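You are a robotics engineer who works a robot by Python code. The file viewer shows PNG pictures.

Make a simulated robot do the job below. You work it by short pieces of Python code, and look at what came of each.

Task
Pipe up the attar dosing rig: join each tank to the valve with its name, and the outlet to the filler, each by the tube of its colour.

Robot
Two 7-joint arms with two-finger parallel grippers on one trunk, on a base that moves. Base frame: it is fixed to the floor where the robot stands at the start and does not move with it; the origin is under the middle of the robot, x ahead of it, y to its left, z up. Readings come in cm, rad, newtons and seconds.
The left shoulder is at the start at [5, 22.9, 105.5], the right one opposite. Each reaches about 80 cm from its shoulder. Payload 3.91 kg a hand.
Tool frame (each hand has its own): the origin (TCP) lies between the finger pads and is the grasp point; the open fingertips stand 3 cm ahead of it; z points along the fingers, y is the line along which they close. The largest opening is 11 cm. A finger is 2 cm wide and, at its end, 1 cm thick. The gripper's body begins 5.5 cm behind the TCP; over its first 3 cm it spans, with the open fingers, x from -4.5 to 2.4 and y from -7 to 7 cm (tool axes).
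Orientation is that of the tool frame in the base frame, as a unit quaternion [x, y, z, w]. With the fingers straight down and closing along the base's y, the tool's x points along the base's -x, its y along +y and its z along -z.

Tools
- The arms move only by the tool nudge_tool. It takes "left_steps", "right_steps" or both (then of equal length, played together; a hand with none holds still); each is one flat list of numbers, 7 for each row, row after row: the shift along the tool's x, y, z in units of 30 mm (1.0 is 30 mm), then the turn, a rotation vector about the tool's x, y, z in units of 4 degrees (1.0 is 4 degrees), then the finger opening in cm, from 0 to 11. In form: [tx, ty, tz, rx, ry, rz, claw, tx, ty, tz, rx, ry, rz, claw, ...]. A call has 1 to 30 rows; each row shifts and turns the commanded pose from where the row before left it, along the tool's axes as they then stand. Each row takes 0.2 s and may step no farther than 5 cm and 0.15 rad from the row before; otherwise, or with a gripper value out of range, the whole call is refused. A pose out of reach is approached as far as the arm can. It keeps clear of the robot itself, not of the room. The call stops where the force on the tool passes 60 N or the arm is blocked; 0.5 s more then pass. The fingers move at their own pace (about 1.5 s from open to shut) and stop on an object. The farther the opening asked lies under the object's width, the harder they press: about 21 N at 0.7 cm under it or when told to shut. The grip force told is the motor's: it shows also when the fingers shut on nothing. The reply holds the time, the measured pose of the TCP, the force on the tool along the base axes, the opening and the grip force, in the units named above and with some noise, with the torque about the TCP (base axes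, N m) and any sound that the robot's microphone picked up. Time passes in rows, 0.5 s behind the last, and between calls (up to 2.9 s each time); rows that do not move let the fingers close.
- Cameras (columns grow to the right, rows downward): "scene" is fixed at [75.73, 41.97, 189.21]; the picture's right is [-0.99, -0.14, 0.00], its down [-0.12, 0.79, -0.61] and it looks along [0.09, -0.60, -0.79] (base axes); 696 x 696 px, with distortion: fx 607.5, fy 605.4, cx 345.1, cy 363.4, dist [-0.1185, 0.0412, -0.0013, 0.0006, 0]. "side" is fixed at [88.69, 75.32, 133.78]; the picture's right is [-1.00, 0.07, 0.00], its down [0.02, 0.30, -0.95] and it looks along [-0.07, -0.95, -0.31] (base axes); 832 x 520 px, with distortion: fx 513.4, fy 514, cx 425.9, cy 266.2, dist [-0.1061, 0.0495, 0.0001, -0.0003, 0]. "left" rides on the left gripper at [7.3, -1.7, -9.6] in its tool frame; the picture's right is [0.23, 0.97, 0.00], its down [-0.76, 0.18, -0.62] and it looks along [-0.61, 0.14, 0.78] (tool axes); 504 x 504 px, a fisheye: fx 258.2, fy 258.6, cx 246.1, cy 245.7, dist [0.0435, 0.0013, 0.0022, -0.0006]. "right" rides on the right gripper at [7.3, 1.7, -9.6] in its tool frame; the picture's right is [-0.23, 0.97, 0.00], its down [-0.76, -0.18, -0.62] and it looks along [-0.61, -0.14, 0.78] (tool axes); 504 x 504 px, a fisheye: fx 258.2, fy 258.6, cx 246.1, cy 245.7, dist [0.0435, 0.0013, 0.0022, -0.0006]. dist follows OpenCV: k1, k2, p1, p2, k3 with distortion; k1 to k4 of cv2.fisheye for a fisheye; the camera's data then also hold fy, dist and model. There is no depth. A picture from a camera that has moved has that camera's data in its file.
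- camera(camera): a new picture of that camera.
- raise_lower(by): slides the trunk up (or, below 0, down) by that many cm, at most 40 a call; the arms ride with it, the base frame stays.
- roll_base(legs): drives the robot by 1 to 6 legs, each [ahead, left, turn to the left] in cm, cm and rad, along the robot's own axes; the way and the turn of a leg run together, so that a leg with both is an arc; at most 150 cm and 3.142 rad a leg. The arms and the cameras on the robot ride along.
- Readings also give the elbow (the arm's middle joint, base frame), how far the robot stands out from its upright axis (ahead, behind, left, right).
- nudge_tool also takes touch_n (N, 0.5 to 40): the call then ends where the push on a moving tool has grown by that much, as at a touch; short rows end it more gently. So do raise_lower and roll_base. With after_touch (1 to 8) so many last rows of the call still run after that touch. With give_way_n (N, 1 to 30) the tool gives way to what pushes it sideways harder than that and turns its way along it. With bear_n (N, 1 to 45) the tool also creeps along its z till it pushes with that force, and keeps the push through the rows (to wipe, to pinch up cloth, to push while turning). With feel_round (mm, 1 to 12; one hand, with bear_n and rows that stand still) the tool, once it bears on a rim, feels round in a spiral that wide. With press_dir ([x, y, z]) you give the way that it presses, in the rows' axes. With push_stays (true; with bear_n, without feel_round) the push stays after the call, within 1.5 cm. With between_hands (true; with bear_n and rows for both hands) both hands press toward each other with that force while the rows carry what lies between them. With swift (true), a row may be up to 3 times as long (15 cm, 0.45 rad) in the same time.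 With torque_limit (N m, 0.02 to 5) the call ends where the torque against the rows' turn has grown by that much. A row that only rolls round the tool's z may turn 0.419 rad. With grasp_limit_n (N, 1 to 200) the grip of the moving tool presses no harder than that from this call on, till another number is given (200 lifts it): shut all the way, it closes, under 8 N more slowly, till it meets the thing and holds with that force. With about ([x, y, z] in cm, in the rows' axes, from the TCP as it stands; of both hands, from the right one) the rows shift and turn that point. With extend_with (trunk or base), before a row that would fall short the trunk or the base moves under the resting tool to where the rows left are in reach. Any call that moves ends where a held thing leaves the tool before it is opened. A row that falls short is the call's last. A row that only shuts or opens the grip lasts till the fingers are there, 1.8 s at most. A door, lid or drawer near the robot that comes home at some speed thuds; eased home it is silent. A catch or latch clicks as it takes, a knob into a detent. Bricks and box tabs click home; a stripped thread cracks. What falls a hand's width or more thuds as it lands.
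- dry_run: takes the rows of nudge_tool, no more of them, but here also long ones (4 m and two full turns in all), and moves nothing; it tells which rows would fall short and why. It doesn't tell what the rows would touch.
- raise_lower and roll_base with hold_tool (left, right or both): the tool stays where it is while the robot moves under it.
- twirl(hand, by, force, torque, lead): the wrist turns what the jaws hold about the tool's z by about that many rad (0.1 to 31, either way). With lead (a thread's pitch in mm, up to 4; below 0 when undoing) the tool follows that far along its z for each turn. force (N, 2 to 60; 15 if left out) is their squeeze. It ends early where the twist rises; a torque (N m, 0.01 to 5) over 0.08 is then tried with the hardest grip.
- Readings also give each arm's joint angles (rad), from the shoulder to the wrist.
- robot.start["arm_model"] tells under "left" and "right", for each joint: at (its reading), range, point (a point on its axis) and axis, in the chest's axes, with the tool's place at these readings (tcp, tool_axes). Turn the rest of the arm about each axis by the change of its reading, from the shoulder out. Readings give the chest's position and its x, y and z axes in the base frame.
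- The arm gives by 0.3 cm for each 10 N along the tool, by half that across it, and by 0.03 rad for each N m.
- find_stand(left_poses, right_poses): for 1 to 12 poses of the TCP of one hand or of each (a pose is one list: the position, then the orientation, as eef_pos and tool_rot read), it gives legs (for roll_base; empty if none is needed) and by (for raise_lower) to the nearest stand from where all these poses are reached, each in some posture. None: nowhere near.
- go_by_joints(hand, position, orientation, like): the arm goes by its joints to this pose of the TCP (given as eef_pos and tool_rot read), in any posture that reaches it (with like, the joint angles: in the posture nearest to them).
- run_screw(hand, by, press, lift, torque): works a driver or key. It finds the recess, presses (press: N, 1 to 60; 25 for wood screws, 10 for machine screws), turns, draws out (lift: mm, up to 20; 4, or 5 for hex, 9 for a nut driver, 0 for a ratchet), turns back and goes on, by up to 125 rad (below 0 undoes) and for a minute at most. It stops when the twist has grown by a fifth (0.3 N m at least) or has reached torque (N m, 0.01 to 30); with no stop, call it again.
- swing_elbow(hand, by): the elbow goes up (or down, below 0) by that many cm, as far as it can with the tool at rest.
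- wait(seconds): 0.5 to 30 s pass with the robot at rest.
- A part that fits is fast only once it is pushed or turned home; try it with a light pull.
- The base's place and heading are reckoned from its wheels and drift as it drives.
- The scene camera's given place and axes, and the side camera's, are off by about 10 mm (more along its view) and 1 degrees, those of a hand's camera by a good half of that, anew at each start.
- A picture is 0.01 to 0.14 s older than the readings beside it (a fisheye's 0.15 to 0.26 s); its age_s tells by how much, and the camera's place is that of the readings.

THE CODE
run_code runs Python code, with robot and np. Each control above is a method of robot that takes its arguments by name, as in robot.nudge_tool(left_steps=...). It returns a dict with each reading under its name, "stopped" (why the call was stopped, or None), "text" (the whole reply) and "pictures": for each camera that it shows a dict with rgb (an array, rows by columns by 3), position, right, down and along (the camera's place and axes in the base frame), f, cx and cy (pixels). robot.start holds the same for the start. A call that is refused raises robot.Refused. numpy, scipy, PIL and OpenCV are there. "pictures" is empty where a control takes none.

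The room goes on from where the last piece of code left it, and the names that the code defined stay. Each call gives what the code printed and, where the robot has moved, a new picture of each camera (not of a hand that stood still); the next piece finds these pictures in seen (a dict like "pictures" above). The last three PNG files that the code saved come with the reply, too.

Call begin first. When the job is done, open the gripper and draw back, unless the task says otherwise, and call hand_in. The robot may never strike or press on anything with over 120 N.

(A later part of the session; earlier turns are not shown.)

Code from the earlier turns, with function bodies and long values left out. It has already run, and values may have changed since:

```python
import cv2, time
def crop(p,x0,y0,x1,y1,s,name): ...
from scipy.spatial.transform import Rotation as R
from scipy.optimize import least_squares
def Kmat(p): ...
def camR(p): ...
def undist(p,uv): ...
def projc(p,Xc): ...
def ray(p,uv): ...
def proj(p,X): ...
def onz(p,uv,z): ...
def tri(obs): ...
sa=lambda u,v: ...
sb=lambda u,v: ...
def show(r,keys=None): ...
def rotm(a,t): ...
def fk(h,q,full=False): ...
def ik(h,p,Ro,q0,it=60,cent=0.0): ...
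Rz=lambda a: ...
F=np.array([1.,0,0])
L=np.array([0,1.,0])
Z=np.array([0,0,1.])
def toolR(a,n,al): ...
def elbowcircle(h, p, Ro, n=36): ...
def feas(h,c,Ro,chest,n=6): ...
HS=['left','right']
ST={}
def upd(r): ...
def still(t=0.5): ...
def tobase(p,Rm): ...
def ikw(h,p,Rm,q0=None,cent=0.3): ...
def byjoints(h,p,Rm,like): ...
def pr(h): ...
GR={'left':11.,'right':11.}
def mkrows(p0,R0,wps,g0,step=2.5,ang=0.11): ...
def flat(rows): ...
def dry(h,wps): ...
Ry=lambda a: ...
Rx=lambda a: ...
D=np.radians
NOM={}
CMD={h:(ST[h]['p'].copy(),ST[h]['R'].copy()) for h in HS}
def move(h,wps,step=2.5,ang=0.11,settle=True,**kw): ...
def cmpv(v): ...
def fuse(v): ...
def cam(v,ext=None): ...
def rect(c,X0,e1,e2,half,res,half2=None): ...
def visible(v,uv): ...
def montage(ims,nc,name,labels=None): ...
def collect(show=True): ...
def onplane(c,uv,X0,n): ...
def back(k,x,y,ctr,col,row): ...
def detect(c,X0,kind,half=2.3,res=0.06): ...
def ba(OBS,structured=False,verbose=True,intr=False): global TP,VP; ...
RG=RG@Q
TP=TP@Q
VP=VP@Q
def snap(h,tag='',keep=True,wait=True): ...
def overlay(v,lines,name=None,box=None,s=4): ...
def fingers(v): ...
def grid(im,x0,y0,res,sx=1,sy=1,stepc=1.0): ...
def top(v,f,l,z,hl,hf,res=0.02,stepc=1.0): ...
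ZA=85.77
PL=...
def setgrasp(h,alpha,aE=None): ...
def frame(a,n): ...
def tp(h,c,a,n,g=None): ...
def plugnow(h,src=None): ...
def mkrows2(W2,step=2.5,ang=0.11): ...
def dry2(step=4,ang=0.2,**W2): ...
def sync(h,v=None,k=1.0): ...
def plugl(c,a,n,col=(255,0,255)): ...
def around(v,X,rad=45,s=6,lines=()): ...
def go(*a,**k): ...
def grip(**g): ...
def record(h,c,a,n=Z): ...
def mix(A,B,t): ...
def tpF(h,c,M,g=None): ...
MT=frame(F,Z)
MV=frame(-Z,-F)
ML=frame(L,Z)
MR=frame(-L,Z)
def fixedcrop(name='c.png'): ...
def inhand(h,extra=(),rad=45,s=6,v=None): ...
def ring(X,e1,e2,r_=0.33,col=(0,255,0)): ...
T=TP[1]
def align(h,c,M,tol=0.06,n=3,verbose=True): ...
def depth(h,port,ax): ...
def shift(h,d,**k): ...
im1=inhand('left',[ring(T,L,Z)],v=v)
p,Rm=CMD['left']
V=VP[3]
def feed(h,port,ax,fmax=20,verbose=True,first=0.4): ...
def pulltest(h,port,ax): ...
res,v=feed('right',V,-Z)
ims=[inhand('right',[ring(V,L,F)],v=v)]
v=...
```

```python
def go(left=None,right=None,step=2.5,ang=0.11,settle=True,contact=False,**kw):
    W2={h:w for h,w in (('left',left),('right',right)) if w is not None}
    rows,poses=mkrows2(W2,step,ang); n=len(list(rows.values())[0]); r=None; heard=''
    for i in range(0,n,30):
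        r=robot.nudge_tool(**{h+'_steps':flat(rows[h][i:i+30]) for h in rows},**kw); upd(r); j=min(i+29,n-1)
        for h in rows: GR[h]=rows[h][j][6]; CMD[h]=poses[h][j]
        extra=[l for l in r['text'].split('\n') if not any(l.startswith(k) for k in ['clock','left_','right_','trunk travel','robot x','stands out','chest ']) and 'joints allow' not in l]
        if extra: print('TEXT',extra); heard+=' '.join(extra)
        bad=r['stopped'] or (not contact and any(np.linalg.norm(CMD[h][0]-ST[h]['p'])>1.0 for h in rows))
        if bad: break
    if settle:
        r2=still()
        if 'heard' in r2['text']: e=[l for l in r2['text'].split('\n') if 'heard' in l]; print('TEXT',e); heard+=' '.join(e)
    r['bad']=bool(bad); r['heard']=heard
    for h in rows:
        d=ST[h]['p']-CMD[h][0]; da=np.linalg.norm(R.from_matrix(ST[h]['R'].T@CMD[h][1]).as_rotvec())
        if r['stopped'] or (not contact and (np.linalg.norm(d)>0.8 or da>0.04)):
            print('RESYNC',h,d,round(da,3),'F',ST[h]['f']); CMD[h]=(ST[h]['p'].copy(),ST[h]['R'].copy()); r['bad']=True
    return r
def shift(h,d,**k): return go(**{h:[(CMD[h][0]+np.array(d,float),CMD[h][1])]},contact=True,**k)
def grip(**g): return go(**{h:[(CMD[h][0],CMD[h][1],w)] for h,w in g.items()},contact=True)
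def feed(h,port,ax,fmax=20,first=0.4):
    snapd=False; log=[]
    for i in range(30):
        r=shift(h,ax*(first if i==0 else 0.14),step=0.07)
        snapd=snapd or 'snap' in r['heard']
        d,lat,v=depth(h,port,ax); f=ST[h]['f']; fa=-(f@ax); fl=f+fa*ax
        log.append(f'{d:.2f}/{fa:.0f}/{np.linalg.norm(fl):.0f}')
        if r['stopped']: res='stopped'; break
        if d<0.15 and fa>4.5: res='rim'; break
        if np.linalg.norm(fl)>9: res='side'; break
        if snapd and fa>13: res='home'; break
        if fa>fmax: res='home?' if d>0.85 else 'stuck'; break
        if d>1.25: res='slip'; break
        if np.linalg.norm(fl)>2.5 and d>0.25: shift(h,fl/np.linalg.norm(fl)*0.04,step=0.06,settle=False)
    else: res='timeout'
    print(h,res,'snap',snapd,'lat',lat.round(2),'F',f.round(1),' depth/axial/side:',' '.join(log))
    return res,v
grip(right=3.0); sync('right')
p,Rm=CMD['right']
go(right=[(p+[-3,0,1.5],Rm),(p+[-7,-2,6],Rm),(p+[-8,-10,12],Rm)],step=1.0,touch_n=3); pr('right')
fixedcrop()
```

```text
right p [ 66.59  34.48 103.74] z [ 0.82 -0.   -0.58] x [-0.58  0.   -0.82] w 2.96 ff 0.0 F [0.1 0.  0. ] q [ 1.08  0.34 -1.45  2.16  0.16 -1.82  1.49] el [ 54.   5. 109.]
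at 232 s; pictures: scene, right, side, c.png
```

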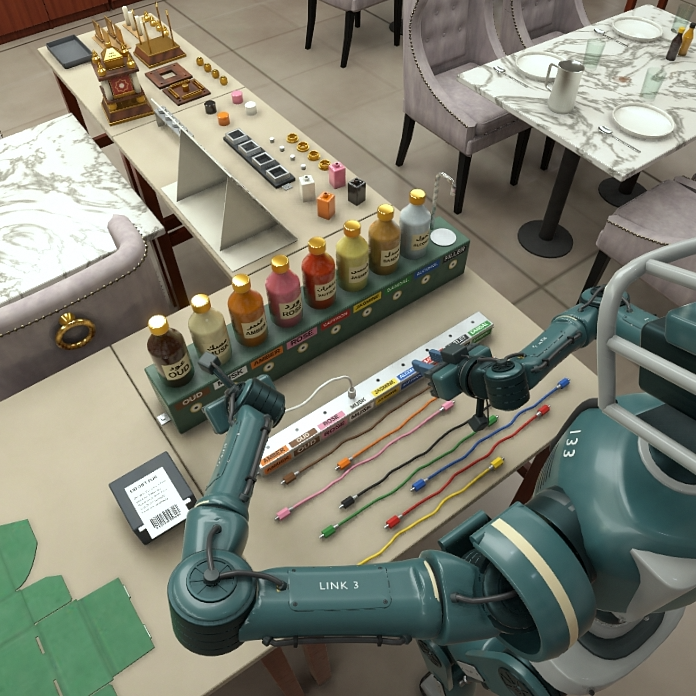

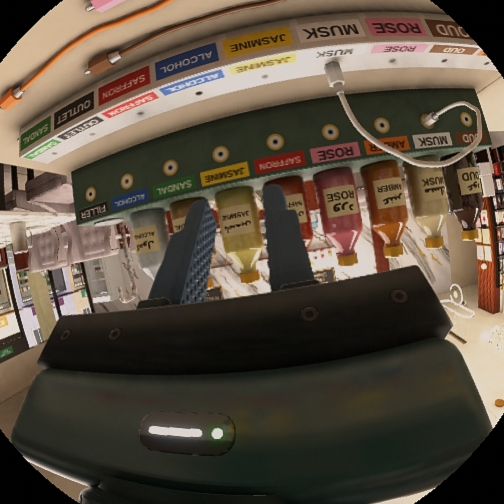

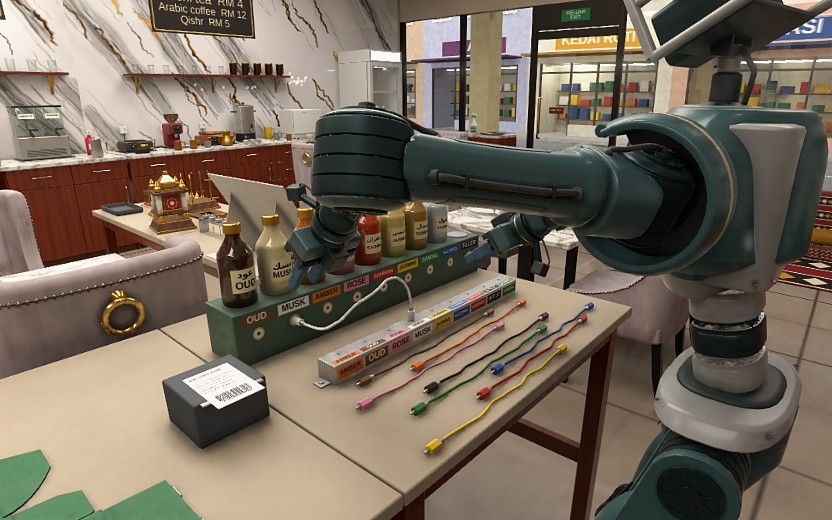

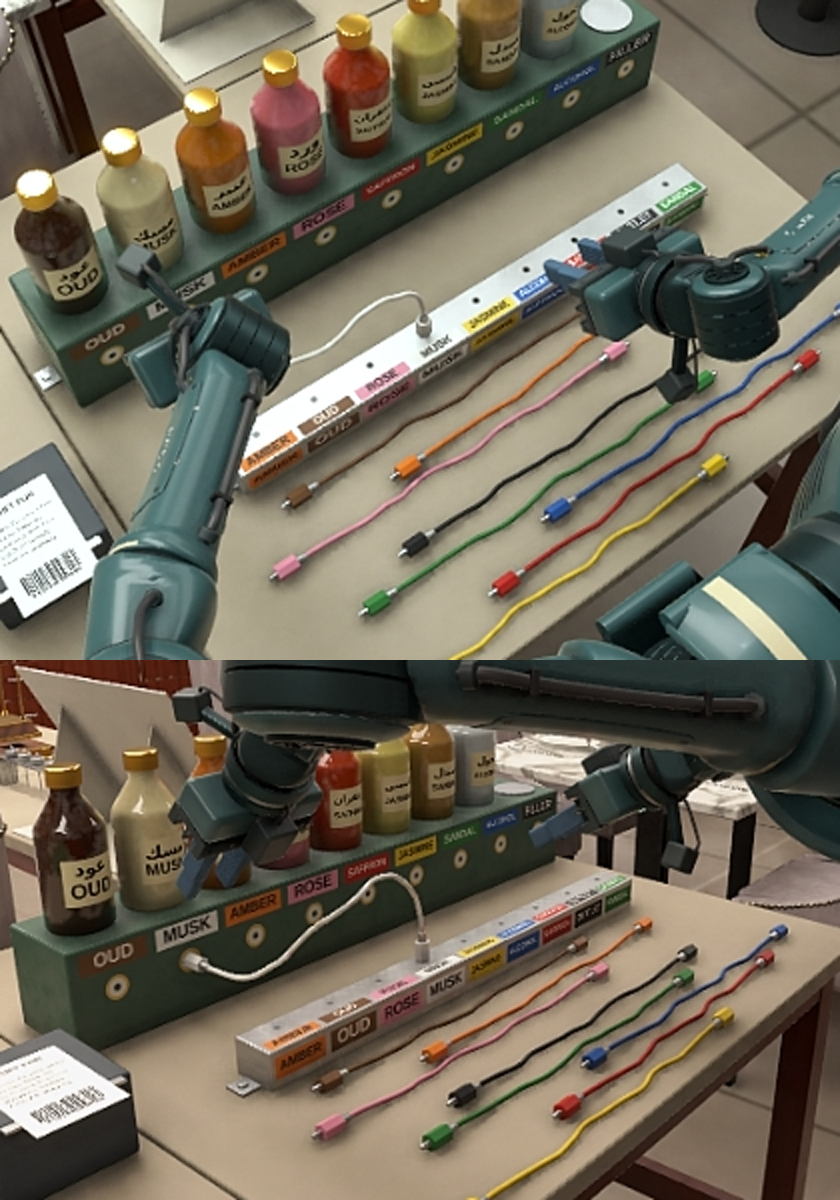

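```python
OFF=np.zeros(3); CHS=[]
def upd(r):
    for h in HS:
        ST[h]=dict(p=np.array(r[h+'_eef_pos'])@RG-OFF,R=RG.T@R.from_quat(r[h+'_tool_rot']).as_matrix(),q=np.array(r[h+'_joint angles']),w=r[h+'_gripper_width'],
                   f=np.array(r.get(h+'_mean force',r[h+'_force']))@RG,tq=np.array(r[h+'_wrist_torque'])@RG,ff=r[h+'_finger_force'],el=np.array(r[h+'_elbow'])@RG-OFF)
    ST['chest']=np.array(r['chest position'])@RG-OFF; ST['cR']=RG.T@np.array(r['chest axes']).T
    c=np.array(r['chest position'])
    if not CHS or np.abs(CHS[-1]-c).max()>0.015: CHS.append(c)
    return r
def tobase(p,Rm): return (RG@(np.array(p)+OFF)).tolist(), R.from_matrix(RG@Rm).as_quat().tolist()
def fuse(v):
    h=v['h']; raw=v['raw']
    p=v['pb']@RG-OFF; Rm=RG.T@v['Rb']
    Rc=RG.T@camR(raw)@NOM[h]['R'].T; pc=np.array(raw['position'])@RG-OFF-Rc@NOM[h]['t']
    pf,Rf=fk(h,v['q']); ch=v['chb']@RG-OFF; cR=RG.T@v['cRb']
    v['P']=np.mean([p,pc,ch+cR@pf],0); v['RR']=R.from_matrix([Rm,Rc,cR@Rf]).mean().as_matrix(); return v
def snap(h,tag='',keep=False,wait=True):
    if wait: still()
    c=robot.camera(camera=h)['pictures'][h]; raw={k:c[k] for k in c if k!='rgb'}
    chb=RG@(ST['chest']+OFF); m=np.mean(CHS[-12:],0)
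    if np.abs(m-chb)[:2].max()<0.35: chb[:2]=m[:2]
    return fuse(dict(h=h,pb=RG@(ST[h]['p']+OFF),Rb=RG@ST[h]['R'],rgb=c['rgb'].copy(),raw=raw,w=ST[h]['w'],q=ST[h]['q'].copy(),chb=chb,cRb=RG@ST['cR']))
USED={1,12}
def obsof(v,ims=None):
    c=cam(v); PP=np.r_[TP,VP]; ob=[]
    for i in range(18):
        d=PP[i]-c['position']; dist=np.linalg.norm(d)
        if i in USED or dist>(38 if i<9 else 30) or abs(d[0 if i<9 else 2])/dist<0.3 or not visible(v,proj(c,PP[i])[0]): continue
        p,im=detect(c,PP[i],'T' if i<9 else 'V')
        if ims is not None: ims.append(im)
        if p is not None: ob.append((i,p))
    return ob
def register(vs,apply=True,name=None):
    global RG,OFF
    PP=np.r_[TP,VP]; ims=[]; obs=[obsof(v,ims) for v in vs]; ctr=np.array([84,38,0.])
    def res(x,raw=False):
        X=(PP-ctr)@Rz(x[3]/100).T+ctr+x[:3]; out=[]; dv=x[4:].reshape(-1,6)
        for k,(v,ob) in enumerate(zip(vs,obs)):
            if not ob: continue
            v2=dict(h=v['h'],P=v['P']+dv[k,:3],RR=R.from_rotvec(dv[k,3:]/100).as_matrix()@v['RR'],rgb=None)
            out.append(((proj(cam(v2),X[[i for i,p in ob]])-np.array([p for i,p in ob]))/0.2).ravel())
        if raw: return np.concatenate(out)*0.2
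        return np.concatenate(out+[(dv/np.array([.045,.045,.045,.1,.1,.1])).ravel(),[x[2]/0.02]])
    s=least_squares(res,np.zeros(4+6*len(vs)),loss='soft_l1',f_scale=2.0); x=s.x; rr=res(x,True)
    print('register n',[len(o) for o in obs],'shift',x[:3].round(3),'yaw',round(x[3]/100,4),'rms',np.sqrt((rr**2).mean()).round(2),'max',np.abs(rr).max().round(2))
    if name: montage(ims,14,name)
    if apply:
        Q=Rz(x[3]/100); t=x[:3]*[1,1,0]; T_=lambda p:(p-ctr-t)@Q+ctr
        OFF=-T_(-OFF); RG=RG@Q
        for h in HS: CMD[h]=(T_(CMD[h][0]),Q.T@CMD[h][1])
        for v in vs: fuse(v)
        still()
    return x
def stepbase(ahead,left):
    r=robot.roll_base(legs=[[ahead,left,0]]); CHS.clear(); upd(r); still(); print('base',r['stopped'],ST['chest'],ST['cR'][:,0])
    for h in HS:
        v=snap(h); CMD[h]=(v['P'].copy(),v['RR'].copy())
still(); register([snap('left'),snap('right')],apply=False)
stepbase(0,9)
vs=[snap('left'),snap('right')]; register(vs); register(vs,name='a.png'); print(ST['chest'])
```

```text
register n [4, 3] shift [-0.03  -0.008 -0.007] yaw 0.0003 rms 0.06 max 0.14
base None [ 23.348  46.11  123.17 ] [ 1.    -0.023  0.   ]
register n [2, 3] shift [-0.056  0.101  0.004] yaw 0.0001 rms 0.04 max 0.09
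register n [2, 3] shift [-0.001 -0.     0.004] yaw -0.0 rms 0.04 max 0.09
[ 23.405  46.011 123.17 ]
at 239 s; pictures: scene, right, left, side, a.png
```

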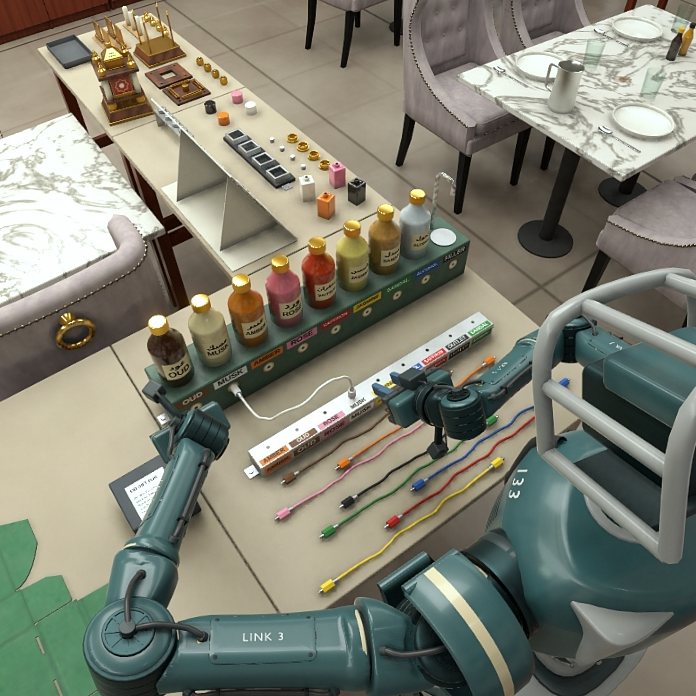

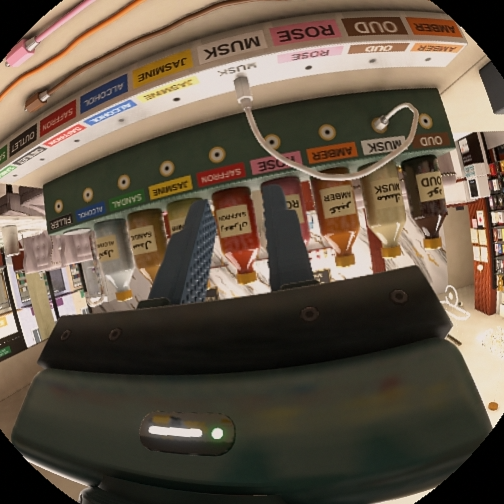

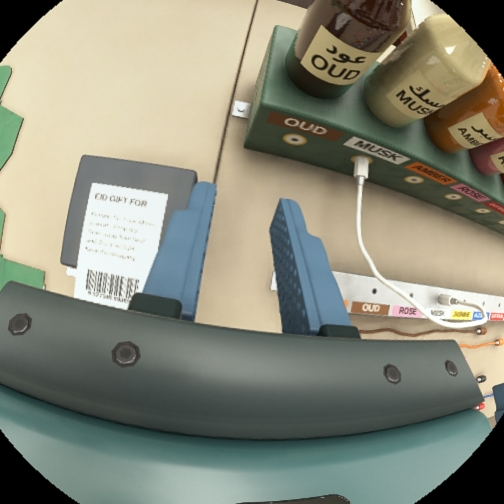

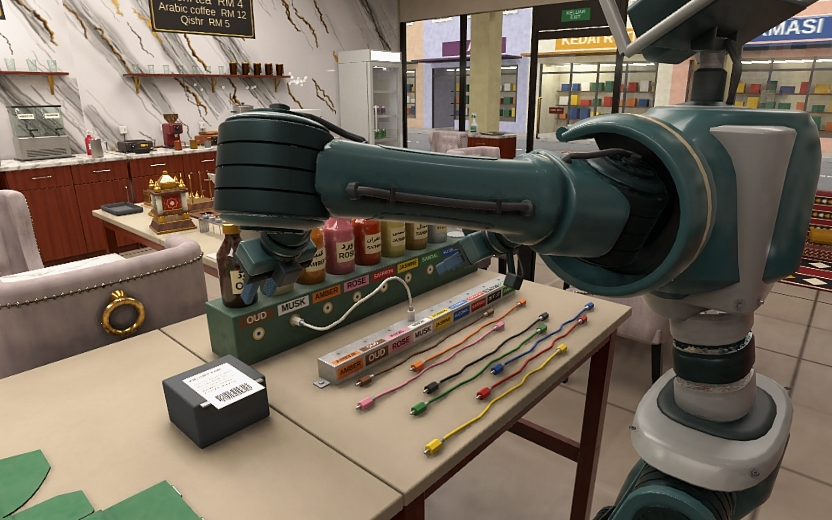

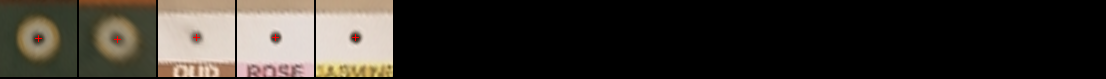

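```python
def curve(c1,p1,c2,p2):
    p2=np.array(p2,float); t=np.linspace(0,len(p2)-1,200); q=np.c_[np.interp(t,range(len(p2)),p2[:,0]),np.interp(t,range(len(p2)),p2[:,1])]
    for u in p1:
        best=min([tri([(c1,u),(c2,w)]) for w in q],key=lambda z:sum(z[1])); print(best[0].round(1),round(sum(best[1]),1))
curve(cam(vs[0]),[(361,200),(360,240),(368,268),(400,293),(440,318),(465,325),(485,315)],cam(vs[1]),[(385,118),(400,106),(415,108),(416,130),(405,152),(380,168),(340,177),(300,168),(270,146),(250,115)])
setgrasp('left',50); setgrasp('right',55)
cL=np.r_[PL['brown'][0],ZA]; cR=np.r_[PL['brown'][1],ZA]
nlean=lambda deg:np.array([-np.sin(D(deg)),0,np.cos(D(deg))])
wl=[tpF('left',[68,72,102],mix(MT,ML,0.5),2.2),tp('left',cL+[-5,2,8],L,nlean(10)),tp('left',cL+[-0.5,0,4],L,nlean(10)),tp('left',cL,L,nlean(5))]
wr=[tpF('right',[67,30,102],mix(MV,MR,0.5),2.1),tp('right',cR+[-3,-2,8],-L,nlean(10)),tp('right',cR+[-0.5,0,4],-L,nlean(10)),tp('right',cR,-L,nlean(10))]
print(dry2(left=wl,right=wr))
```

```text
[87.1 63.1 91.3] 0.1
[82.5 63.4 92.4] 0.0
[79.8 62.5 93.6] 2.3
[77.7 58.6 94.6] 0.1
[76.1 57.2 99.3] 0.1
[ 75.7  54.1 100.4] 0.0
[76.6 48.1 99. ] 0.2
15 rows: every row is in reach
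at 239 s; pictures: scene, side
```

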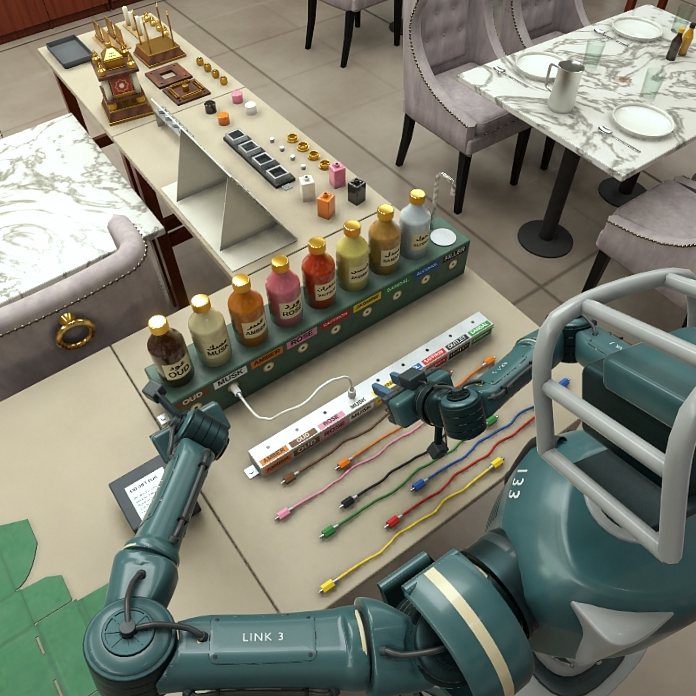

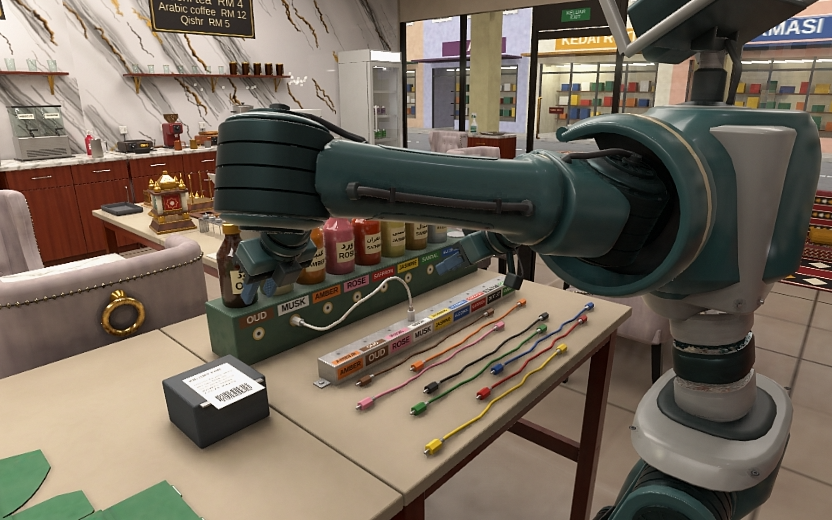

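```python
setgrasp('left',52); setgrasp('right',55)
wl=[tpF('left',[66,72,102],mix(MT,ML,0.5),2.2),tp('left',cL+[-6,2,6],L,Z),tp('left',cL+[-2.5,0,3],L,Z)]
wr=[tpF('right',[67,30,102],mix(MV,MR,0.5),2.1),tp('right',cR+[-3,-2,7],-L,nlean(8)),tp('right',cR+[-0.45,0,3],-L,nlean(8))]
go(left=wl,right=wr,step=2,ang=0.1)
vs=[snap('left'),snap('right')]; register(vs)
ims=[]
for v,h,c,a in ((vs[0],'left',cL,L),(vs[1],'right',cR,-L)):
    v,d,rv=sync(h,v); print(h,d,rv); pr(h); ims.append(top(v,c[0],c[1],ZA,3.5,3.5,0.0125))
montage(ims,2,'a.png')
```

```text
register n [0, 4] shift [0.032 0.086 0.003] yaw 0.0003 rms 0.03 max 0.05
left [-0.053  0.001  0.014] [0.004 0.002 0.003]
left p [68.24 62.28 91.18] z [-0.    0.62 -0.79] x [-0.    0.79  0.62] w 2.15 ff 0.2 F [-0.5 -0.  -0.2] q [ 1.51  0.3  -2.03  1.54  1.35 -1.74 -0.25] el [ 59.  76. 120.]
right [-0.107  0.106 -0.122] [-0.     0.003  0.001]
right p [70.55 25.84 91.01] z [ 0.11 -0.57 -0.81] x [-0.08 -0.82  0.57] w 2.05 ff 0.1 F [ 0.2  0.4 -0.2] q [ 1.43  0.42 -1.9   1.58  1.1  -1.73 -0.3 ] el [ 56.  11. 118.]
at 246 s; pictures: scene, right, left, side, a.png
```

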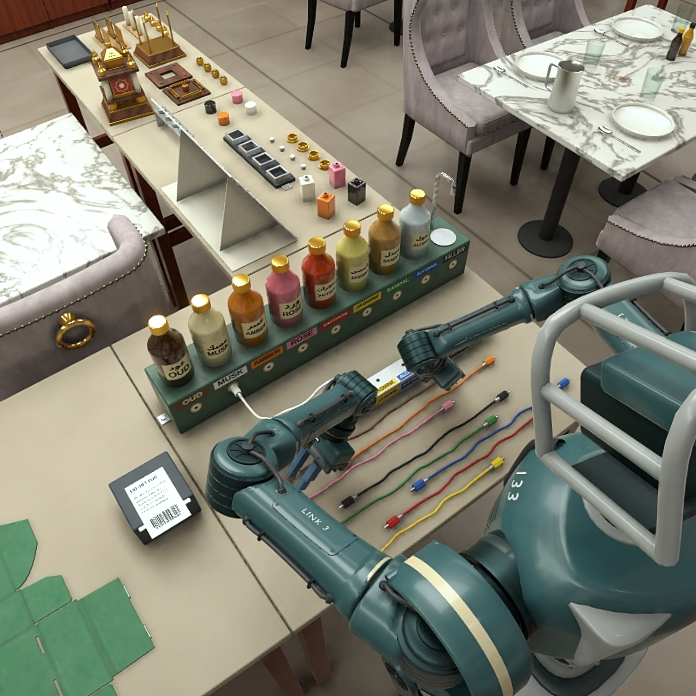

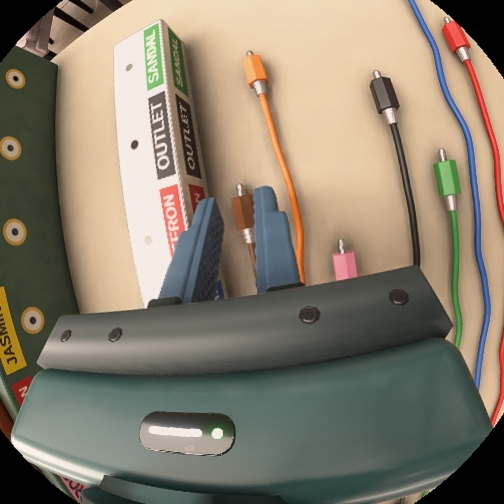

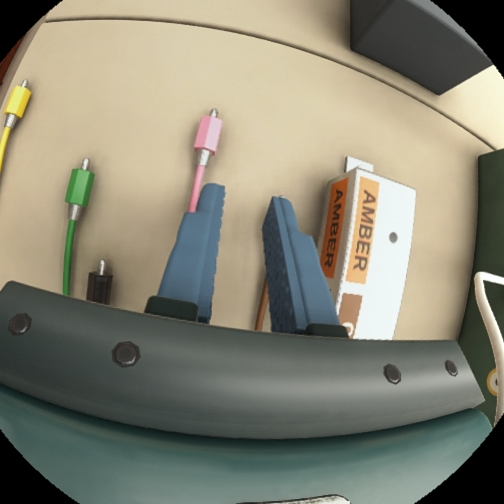

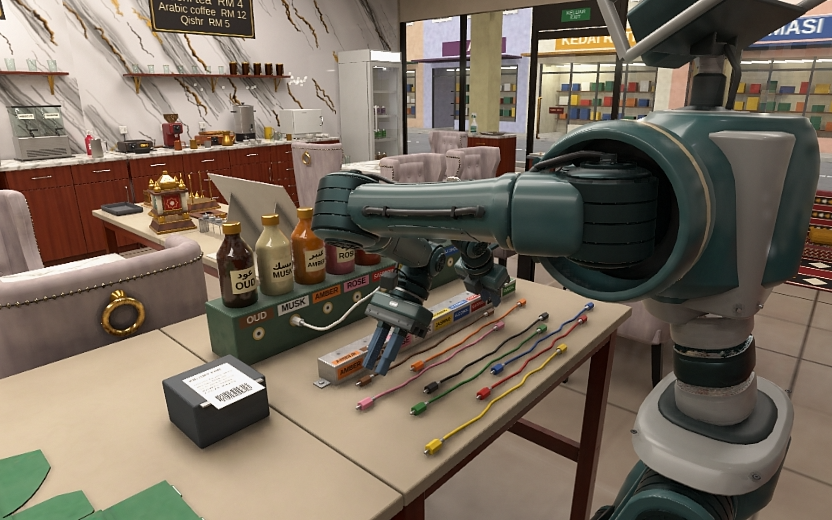

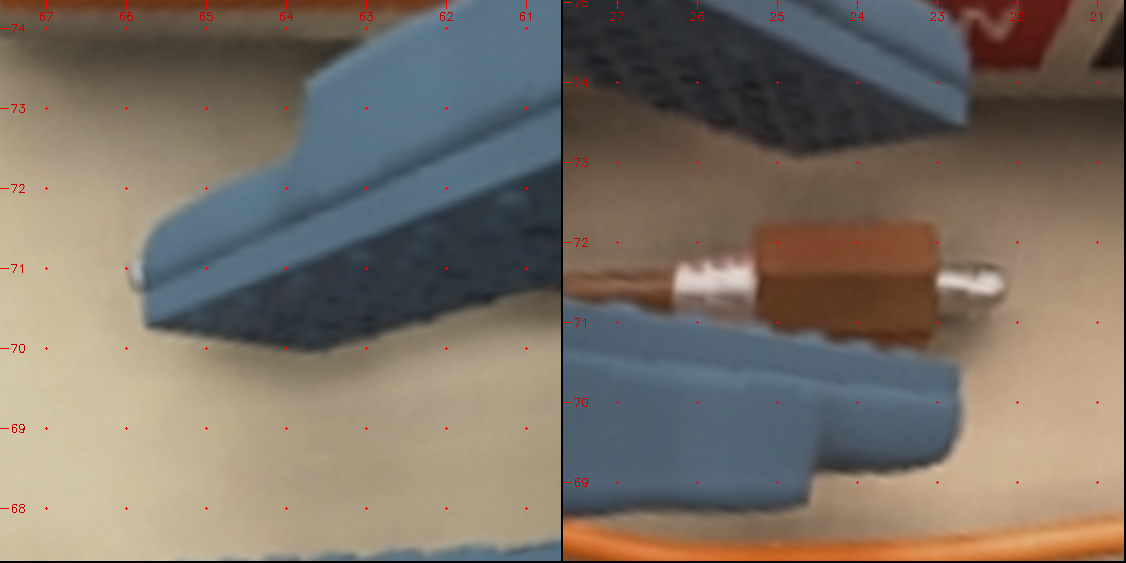

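```python
cR=np.array([71.48,24.14,ZA]); cL=np.array([70.88,64.03,ZA])
r=go(right=[tp('right',cR+[-0.25,0,1.6],-L,nlean(8))],step=0.3,touch_n=3); sync('right')
r=go(right=[tp('right',cR+[-0.05,0,0.25],-L,nlean(8))],step=0.15,touch_n=3); print(r['bad'],ST['right']['f'])
if not r['bad']:
    r=go(right=[tp('right',cR+[-0.6,0,0.2],-L,nlean(6)),tp('right',cR+[-0.6,0,0.1],-L,Z)],step=0.15,ang=0.03,touch_n=3); print(r['bad'],ST['right']['f'])
r=go(left=[tp('left',cL+[0,0,2],L,Z)],step=0.4,touch_n=3); sync('left')
r=go(left=[tp('left',cL+[0,0,0.6],L,Z)],step=0.15,touch_n=3); print(r['bad'],ST['left']['f'])
ims=[]
for h,c,a in (('left',cL,L),('right',cR,-L)):
    v,d,rv=sync(h); print(h,d,rv); pr(h); ims.append(top(v,c[0],c[1],ZA,3.5,3.5,0.0125))
montage(ims,2,'a.png')
```

```text
False [0.149 0.049 0.43 ]
False [-0.027  0.17   0.27 ]
False [-0.224  0.369 -0.26 ]
left [-0.138  0.215  0.011] [-0.005 -0.001  0.001]
left p [70.73 62.62 88.69] z [ 0.    0.61 -0.79] x [-0.    0.79  0.61] w 2.15 ff 0.1 F [-0.2 -0.1 -0. ] q [ 1.46  0.26 -2.04  1.4   1.31 -1.69 -0.34] el [ 59.  74. 119.]
right [-0.09  -0.1   -0.036] [ 0.001 -0.004 -0.001]
right p [70.82 25.62 88.19] z [ 0.   -0.57 -0.82] x [-0.   -0.82  0.57] w 2.05 ff 0.0 F [-0.1  0.2 -0.2] q [ 1.37  0.37 -1.89  1.43  1.16 -1.71 -0.43] el [ 57.  13. 116.]
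at 260 s; pictures: scene, right, left, side, a.png
```

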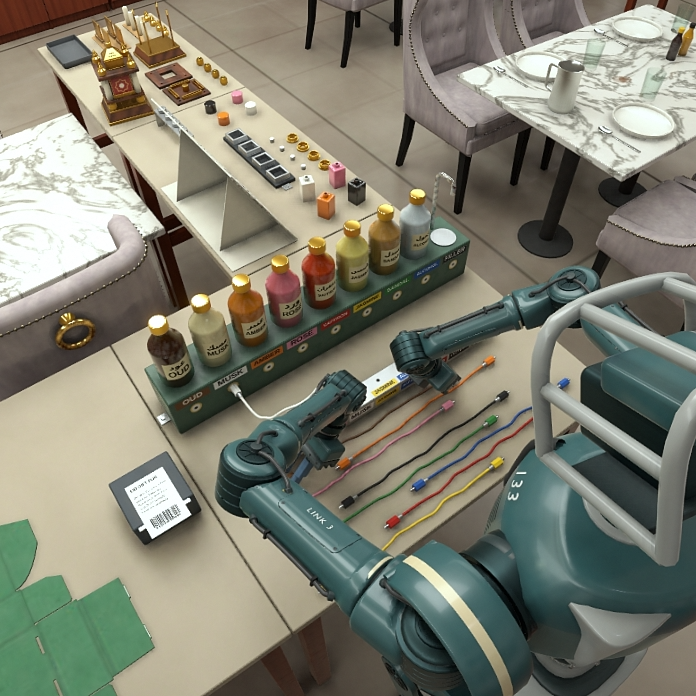

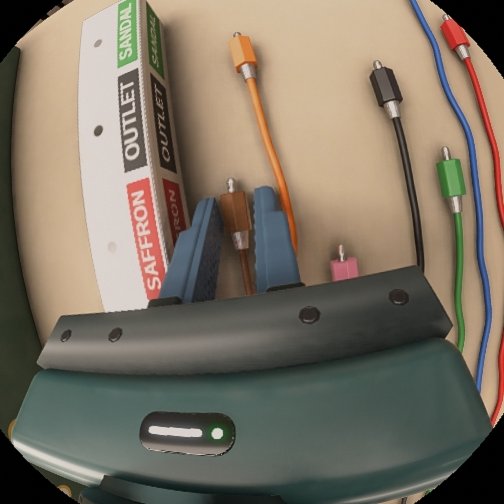

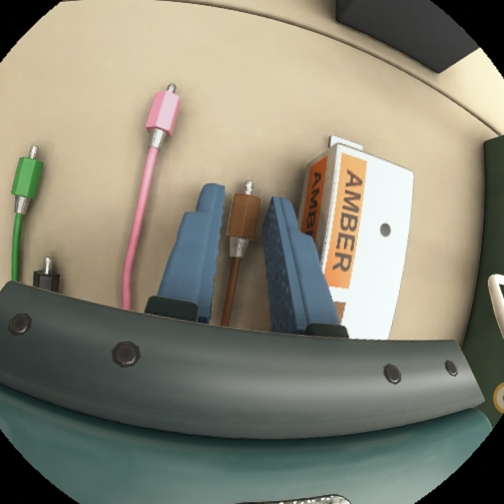

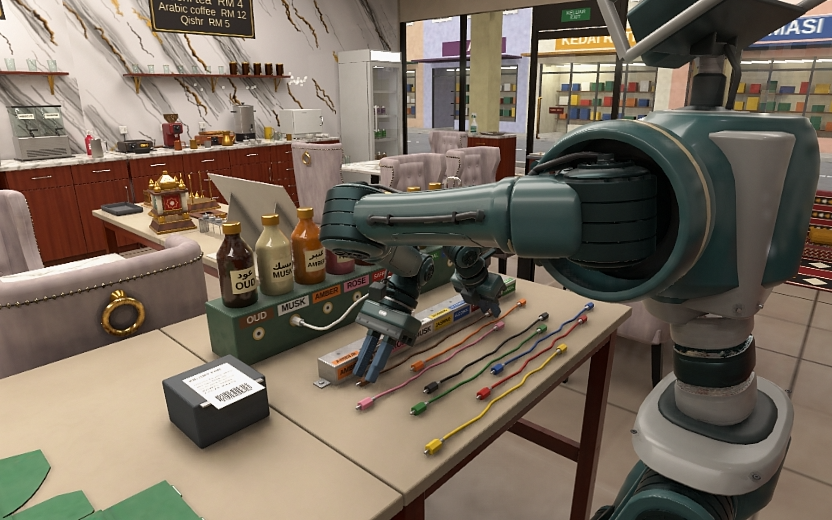

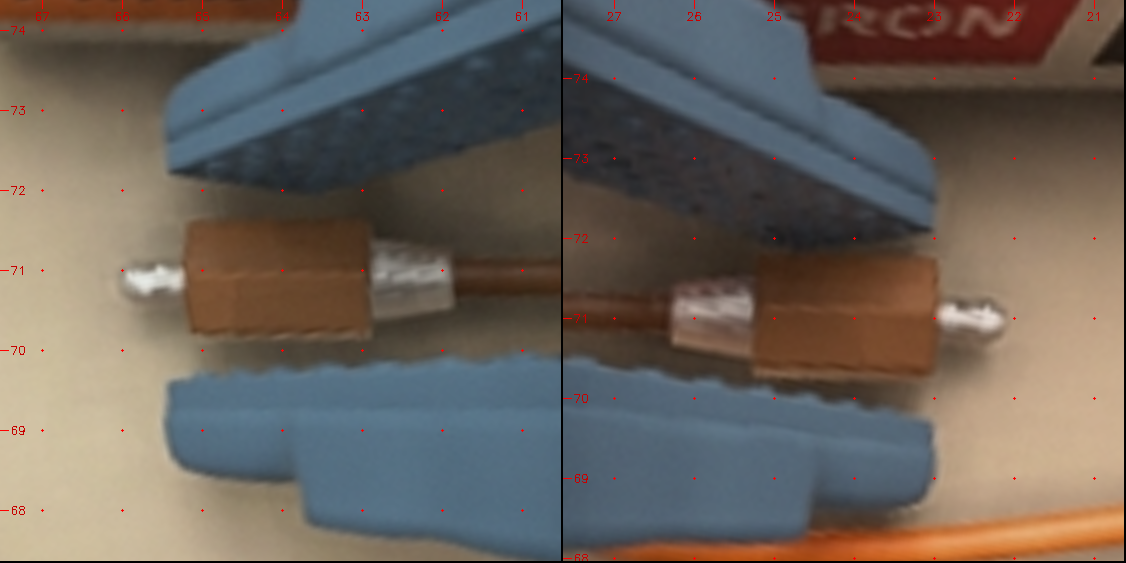

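```python
def close2(cL,cR,aL=L,aR=-L):
    r=go(left=[tp('left',cL,aL,Z)],right=[tp('right',cR,aR,Z)],step=0.15,contact=True)
    print('F',ST['left']['f'],ST['right']['f'])
    assert max(np.abs(ST[h]['f']).max() for h in HS)<5
    grip(left=0,right=0)
    vs=[record('left',cL,aL),record('right',cR,aR)]
    print('w',ST['left']['w'],ST['right']['w'],'F',ST['left']['f'],ST['right']['f'])
    for h,v in zip(HS,vs): sync(h,v)
    assert all(1.3<ST[h]['w']<1.6 for h in HS)
cR=np.array([70.95,24.12,ZA]); cL=np.array([70.88,64.05,ZA])
close2(cL,cR)
wl=[tpF('left',cL+[-0.3,-0.2,2.5],ML),tpF('left',cL+[-4,-0.4,5],ML),tpF('left',cL+[-4,-1,11],mix(ML,MT,0.3)),tpF('left',cL+[-2,0,16],mix(ML,MT,0.6)),tpF('left',[72,68,103],mix(ML,MT,0.8)),tpF('left',[76,72,103],MT)]
wr=[tpF('right',cR+[-0.3,0.2,2.5],MR),tpF('right',cR+[-4,0.4,5],MR),tpF('right',cR+[-4,2,11],mix(MR,MV,0.3)),tpF('right',cR+[-3,7,16],mix(MR,MV,0.6)),tpF('right',[69,39,102],mix(MR,MV,0.8)),tpF('right',[70,47,102],MV)]
print(dry2(left=wl,right=wr))
r=go(left=wl,right=wr,step=1.5,ang=0.09); pr('left'); pr('right')
montage([inhand('left'),inhand('right')],2,'a.png')
```

```text
F [0.312 0.168 0.03 ] [-0.107 -0.091  0.21 ]
left grasp [-0.021  0.     2.954] [0.788 0.    0.616]
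right grasp [-0.153  0.     2.841] [0.82  0.    0.573]
w 1.46 1.44 F [0.428 0.52  0.62 ] [-0.068  0.396  0.54 ]
17 rows: every row is in reach
left p [ 74.29  72.01 105.25] z [ 0.62  0.   -0.79] x [0.79 0.   0.62] w 1.46 ff 21.4 F [ 0.3  0.1 -0.2] q [ 2.    1.06 -2.18  2.1   0.96 -0.98 -1.85] el [ 45.  95. 129.]
right p [ 67.58  47.16 103.49] z [ 0.82 -0.   -0.58] x [-0.58  0.   -0.82] w 1.44 ff 20.8 F [-0.1 -0.3  0. ] q [ 1.29  0.22 -1.64  2.04  0.32 -1.77  1.7 ] el [ 57.  18. 114.]
at 273 s; pictures: scene, right, left, side, a.png
```

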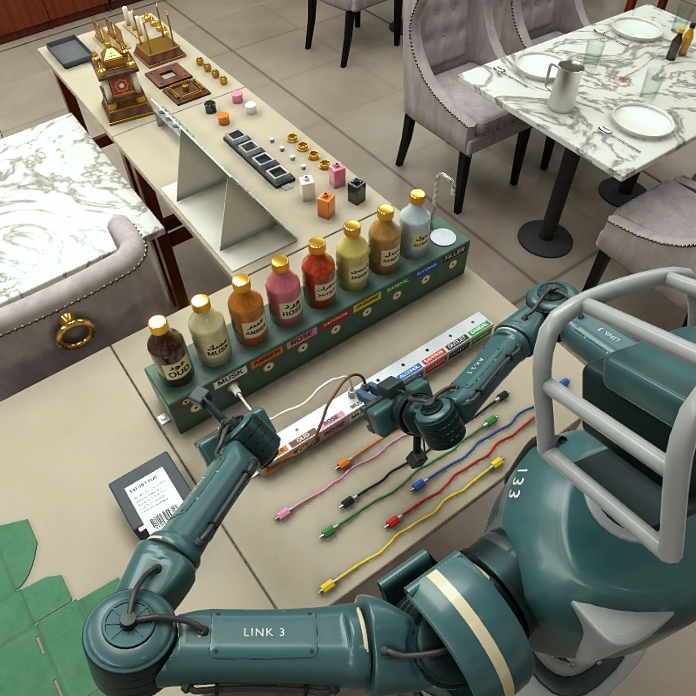

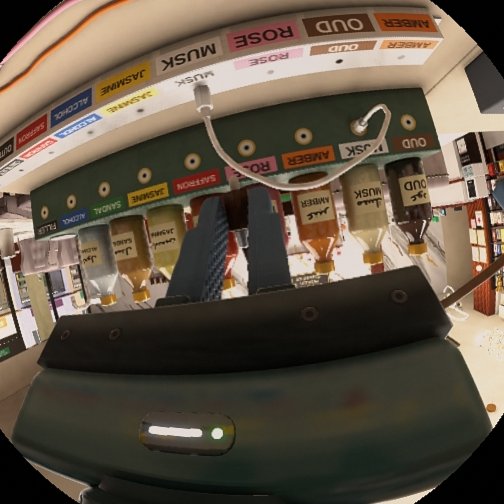

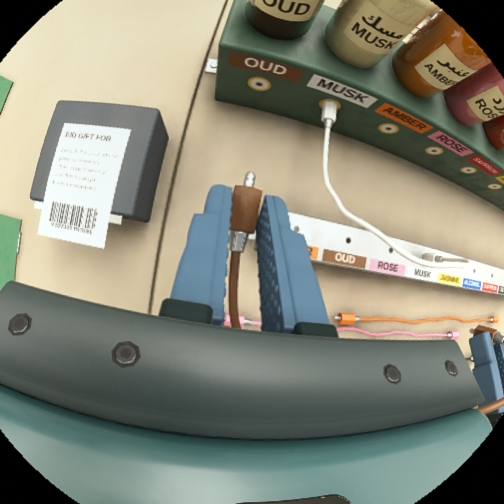

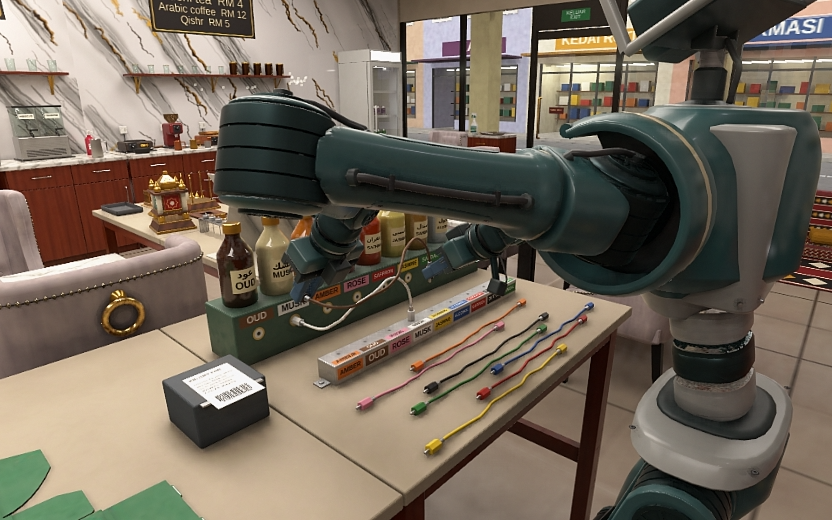

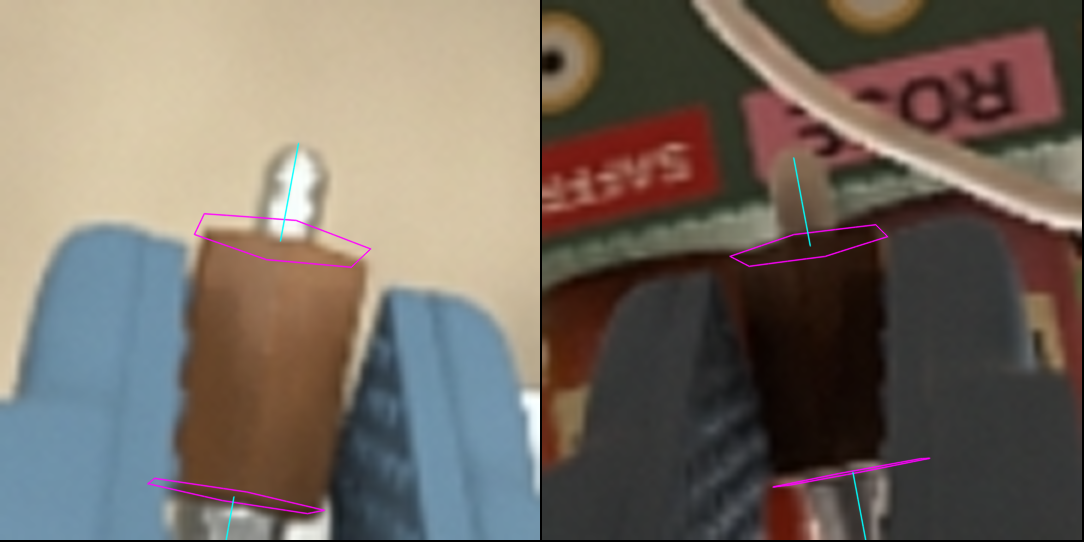

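```python
def plugin(h,port,M,name='a.png',pull=True):
    ax=M[:,0]; e1,e2=M[:,1],M[:,2]
    sync(h); v=align(h,port-ax*2.3,M,verbose=True)
    ims=[inhand(h,[ring(port,e1,e2)],v=v)]
    res,v=feed(h,port,ax); ok=False
    if res=='home': ok,v=pulltest(h,port,ax)
    ims.append(inhand(h,[ring(port,e1,e2)],v=v)); montage([cv2.resize(i,(400,400)) for i in ims],2,name)
    return ok
T=TP[0]
vs=[snap('left'),snap('right')]
r=go(left=[tpF('left',T+[-8,0,6],MT),tpF('left',T+[-5,0,1],MT),tpF('left',T+[-3.3,0,0],MT)],right=[tpF('right',[72,52,101],MV),tpF('right',[72.5,54,99],MV),None],step=1.0)
vs+=[snap('left'),snap('right')]; register(vs); pr('left'); pr('right')
ok=plugin('left',T,MT); print(ok)
```

```text
register n [2, 3, 1, 6] shift [-0.08  -0.062 -0.004] yaw -0.0014 rms 0.07 max 0.17
left p [86.9  71.66 93.5 ] z [ 0.62  0.   -0.79] x [0.79 0.   0.62] w 1.46 ff 21.1 F [ 0.2 -0.  -0.1] q [ 1.62  0.7  -2.15  1.43  0.95 -0.63 -1.9 ] el [ 54.  87. 124.]
right p [ 70.07  54.03 100.4 ] z [ 0.82  0.   -0.58] x [-0.58  0.   -0.82] w 1.44 ff 21.0 F [-0.4  0.1 -0. ] q [ 1.24  0.   -1.66  1.72  0.28 -1.67  1.69] el [ 58.  24. 113.]
 align left [ 0.003  0.041 -0.02 ] [-0.     0.004  0.003]
TEXT ['heard: snap']
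left home snap True lat [ 0.    0.11 -0.06] F [-14.   -0.6   1. ]  depth/axial/side: 0.05/-0/1 0.23/1/1 0.31/2/1 0.40/5/2 0.45/6/1 0.50/7/1 0.54/8/1 0.63/10/2 0.80/12/1 0.88/9/1 0.98/9/1 1.06/12/1 1.07/14/1
left pull holds 1.06/11.4 0.99/5.7 1.02/1.6 1.02/1.5 1.00/-3.1
True
at 305 s; pictures: scene, right, left, side, a.png
```

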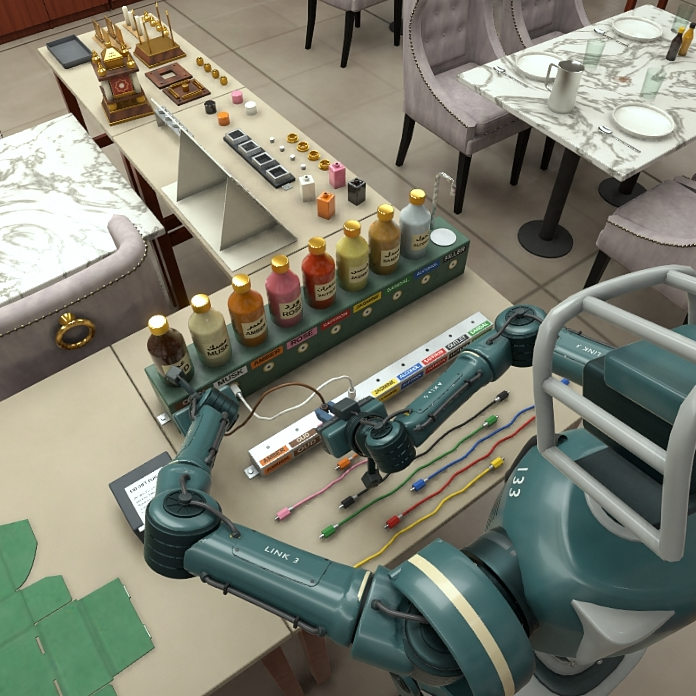

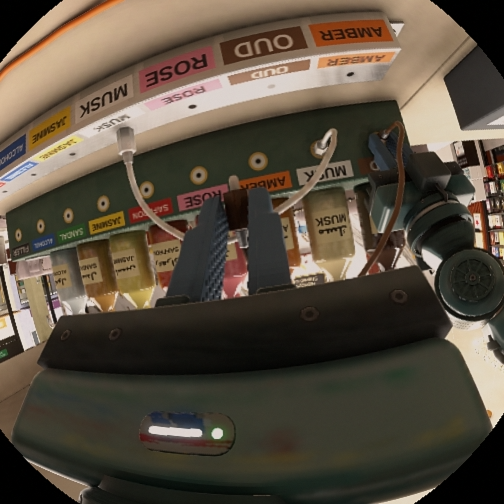

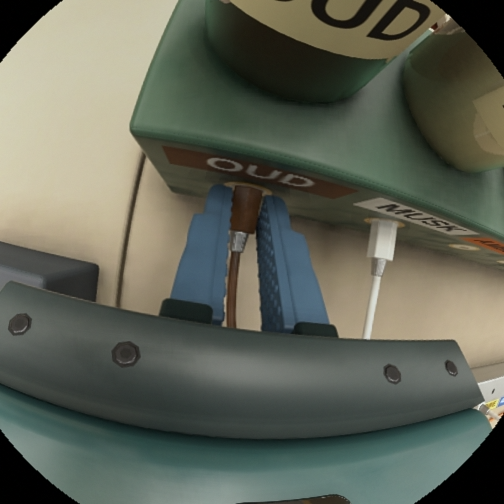

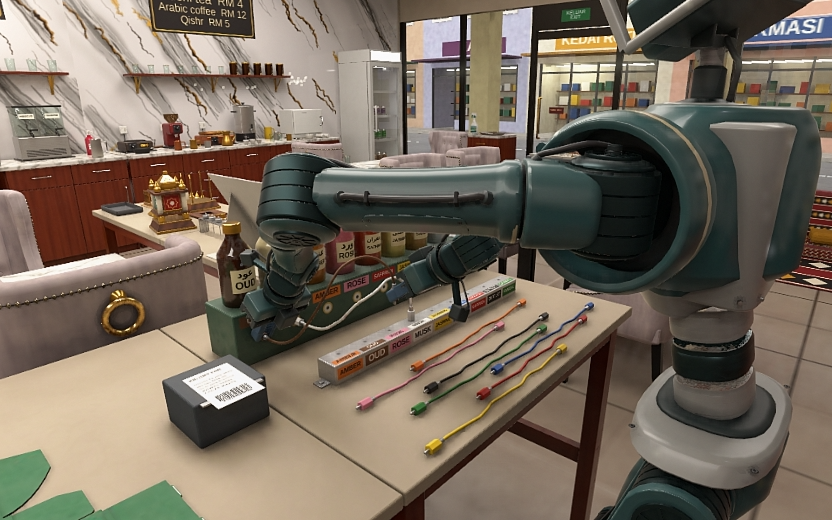

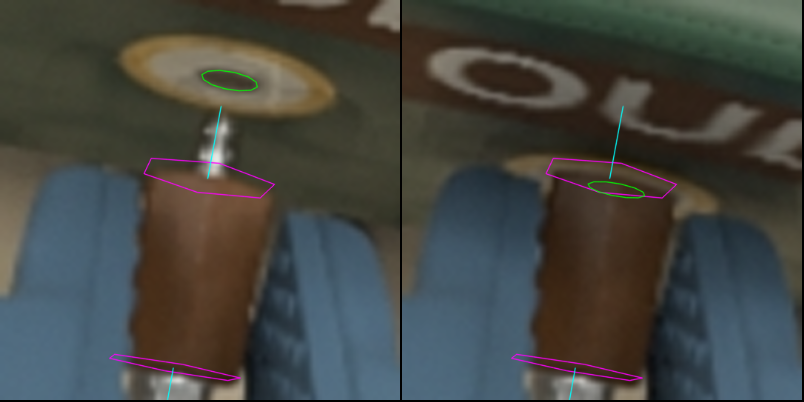

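```python
def leavetank(h,dl=4):
    grip(**{h:3.0}); sync(h); p,Rm=CMD[h]
    r=go(**{h:[(p+[-1.2,0,3],Rm),(p+[-3,dl*0.4,8],Rm),(p+[-6,dl,14],Rm)]},step=1.0,touch_n=3); pr(h); return not r['bad']
def leavevalve(h,dl=0):
    grip(**{h:3.0}); sync(h); p,Rm=CMD[h]
    r=go(**{h:[(p+[-3,0,1.0],Rm),(p+[-8,0,3],Rm),(p+[-10,dl,10],Rm)]},step=1.0,touch_n=3); pr(h); return not r['bad']
USED|={0}
if leavetank('left',5):
    V=VP[1]
    w=[tpF('right',V+[-5,-1,5],MV),tpF('right',V+[-3.5,0,3],MV),tpF('right',V+[0,0,2.9],MV)]
    print(dry2(right=w))
    r=go(right=w,step=0.8,touch_n=3); pr('right')
    montage([inhand('right',[ring(V,L,F)],rad=80,s=4)],1,'a.png'); fixedcrop()
```

```text
left p [ 83.16  76.57 107.4 ] z [ 0.62 -0.   -0.79] x [ 0.79 -0.    0.62] w 2.99 ff 0.1 F [-0.2 -0.1 -0. ] q [ 1.99  0.96 -2.17  1.7   1.24 -0.82 -2.2 ] el [ 48.  93. 130.]
4 rows: every row is in reach
right p [74.71 57.93 93.19] z [ 0.82 -0.   -0.58] x [-0.58  0.   -0.82] w 1.44 ff 21.6 F [-0.3 -0.1 -0.2] q [ 1.15 -0.14 -1.74  1.32  0.22 -1.41  1.7 ] el [ 56.  28. 110.]
at 320 s; pictures: scene, right, left, side, a.png, c.png
```

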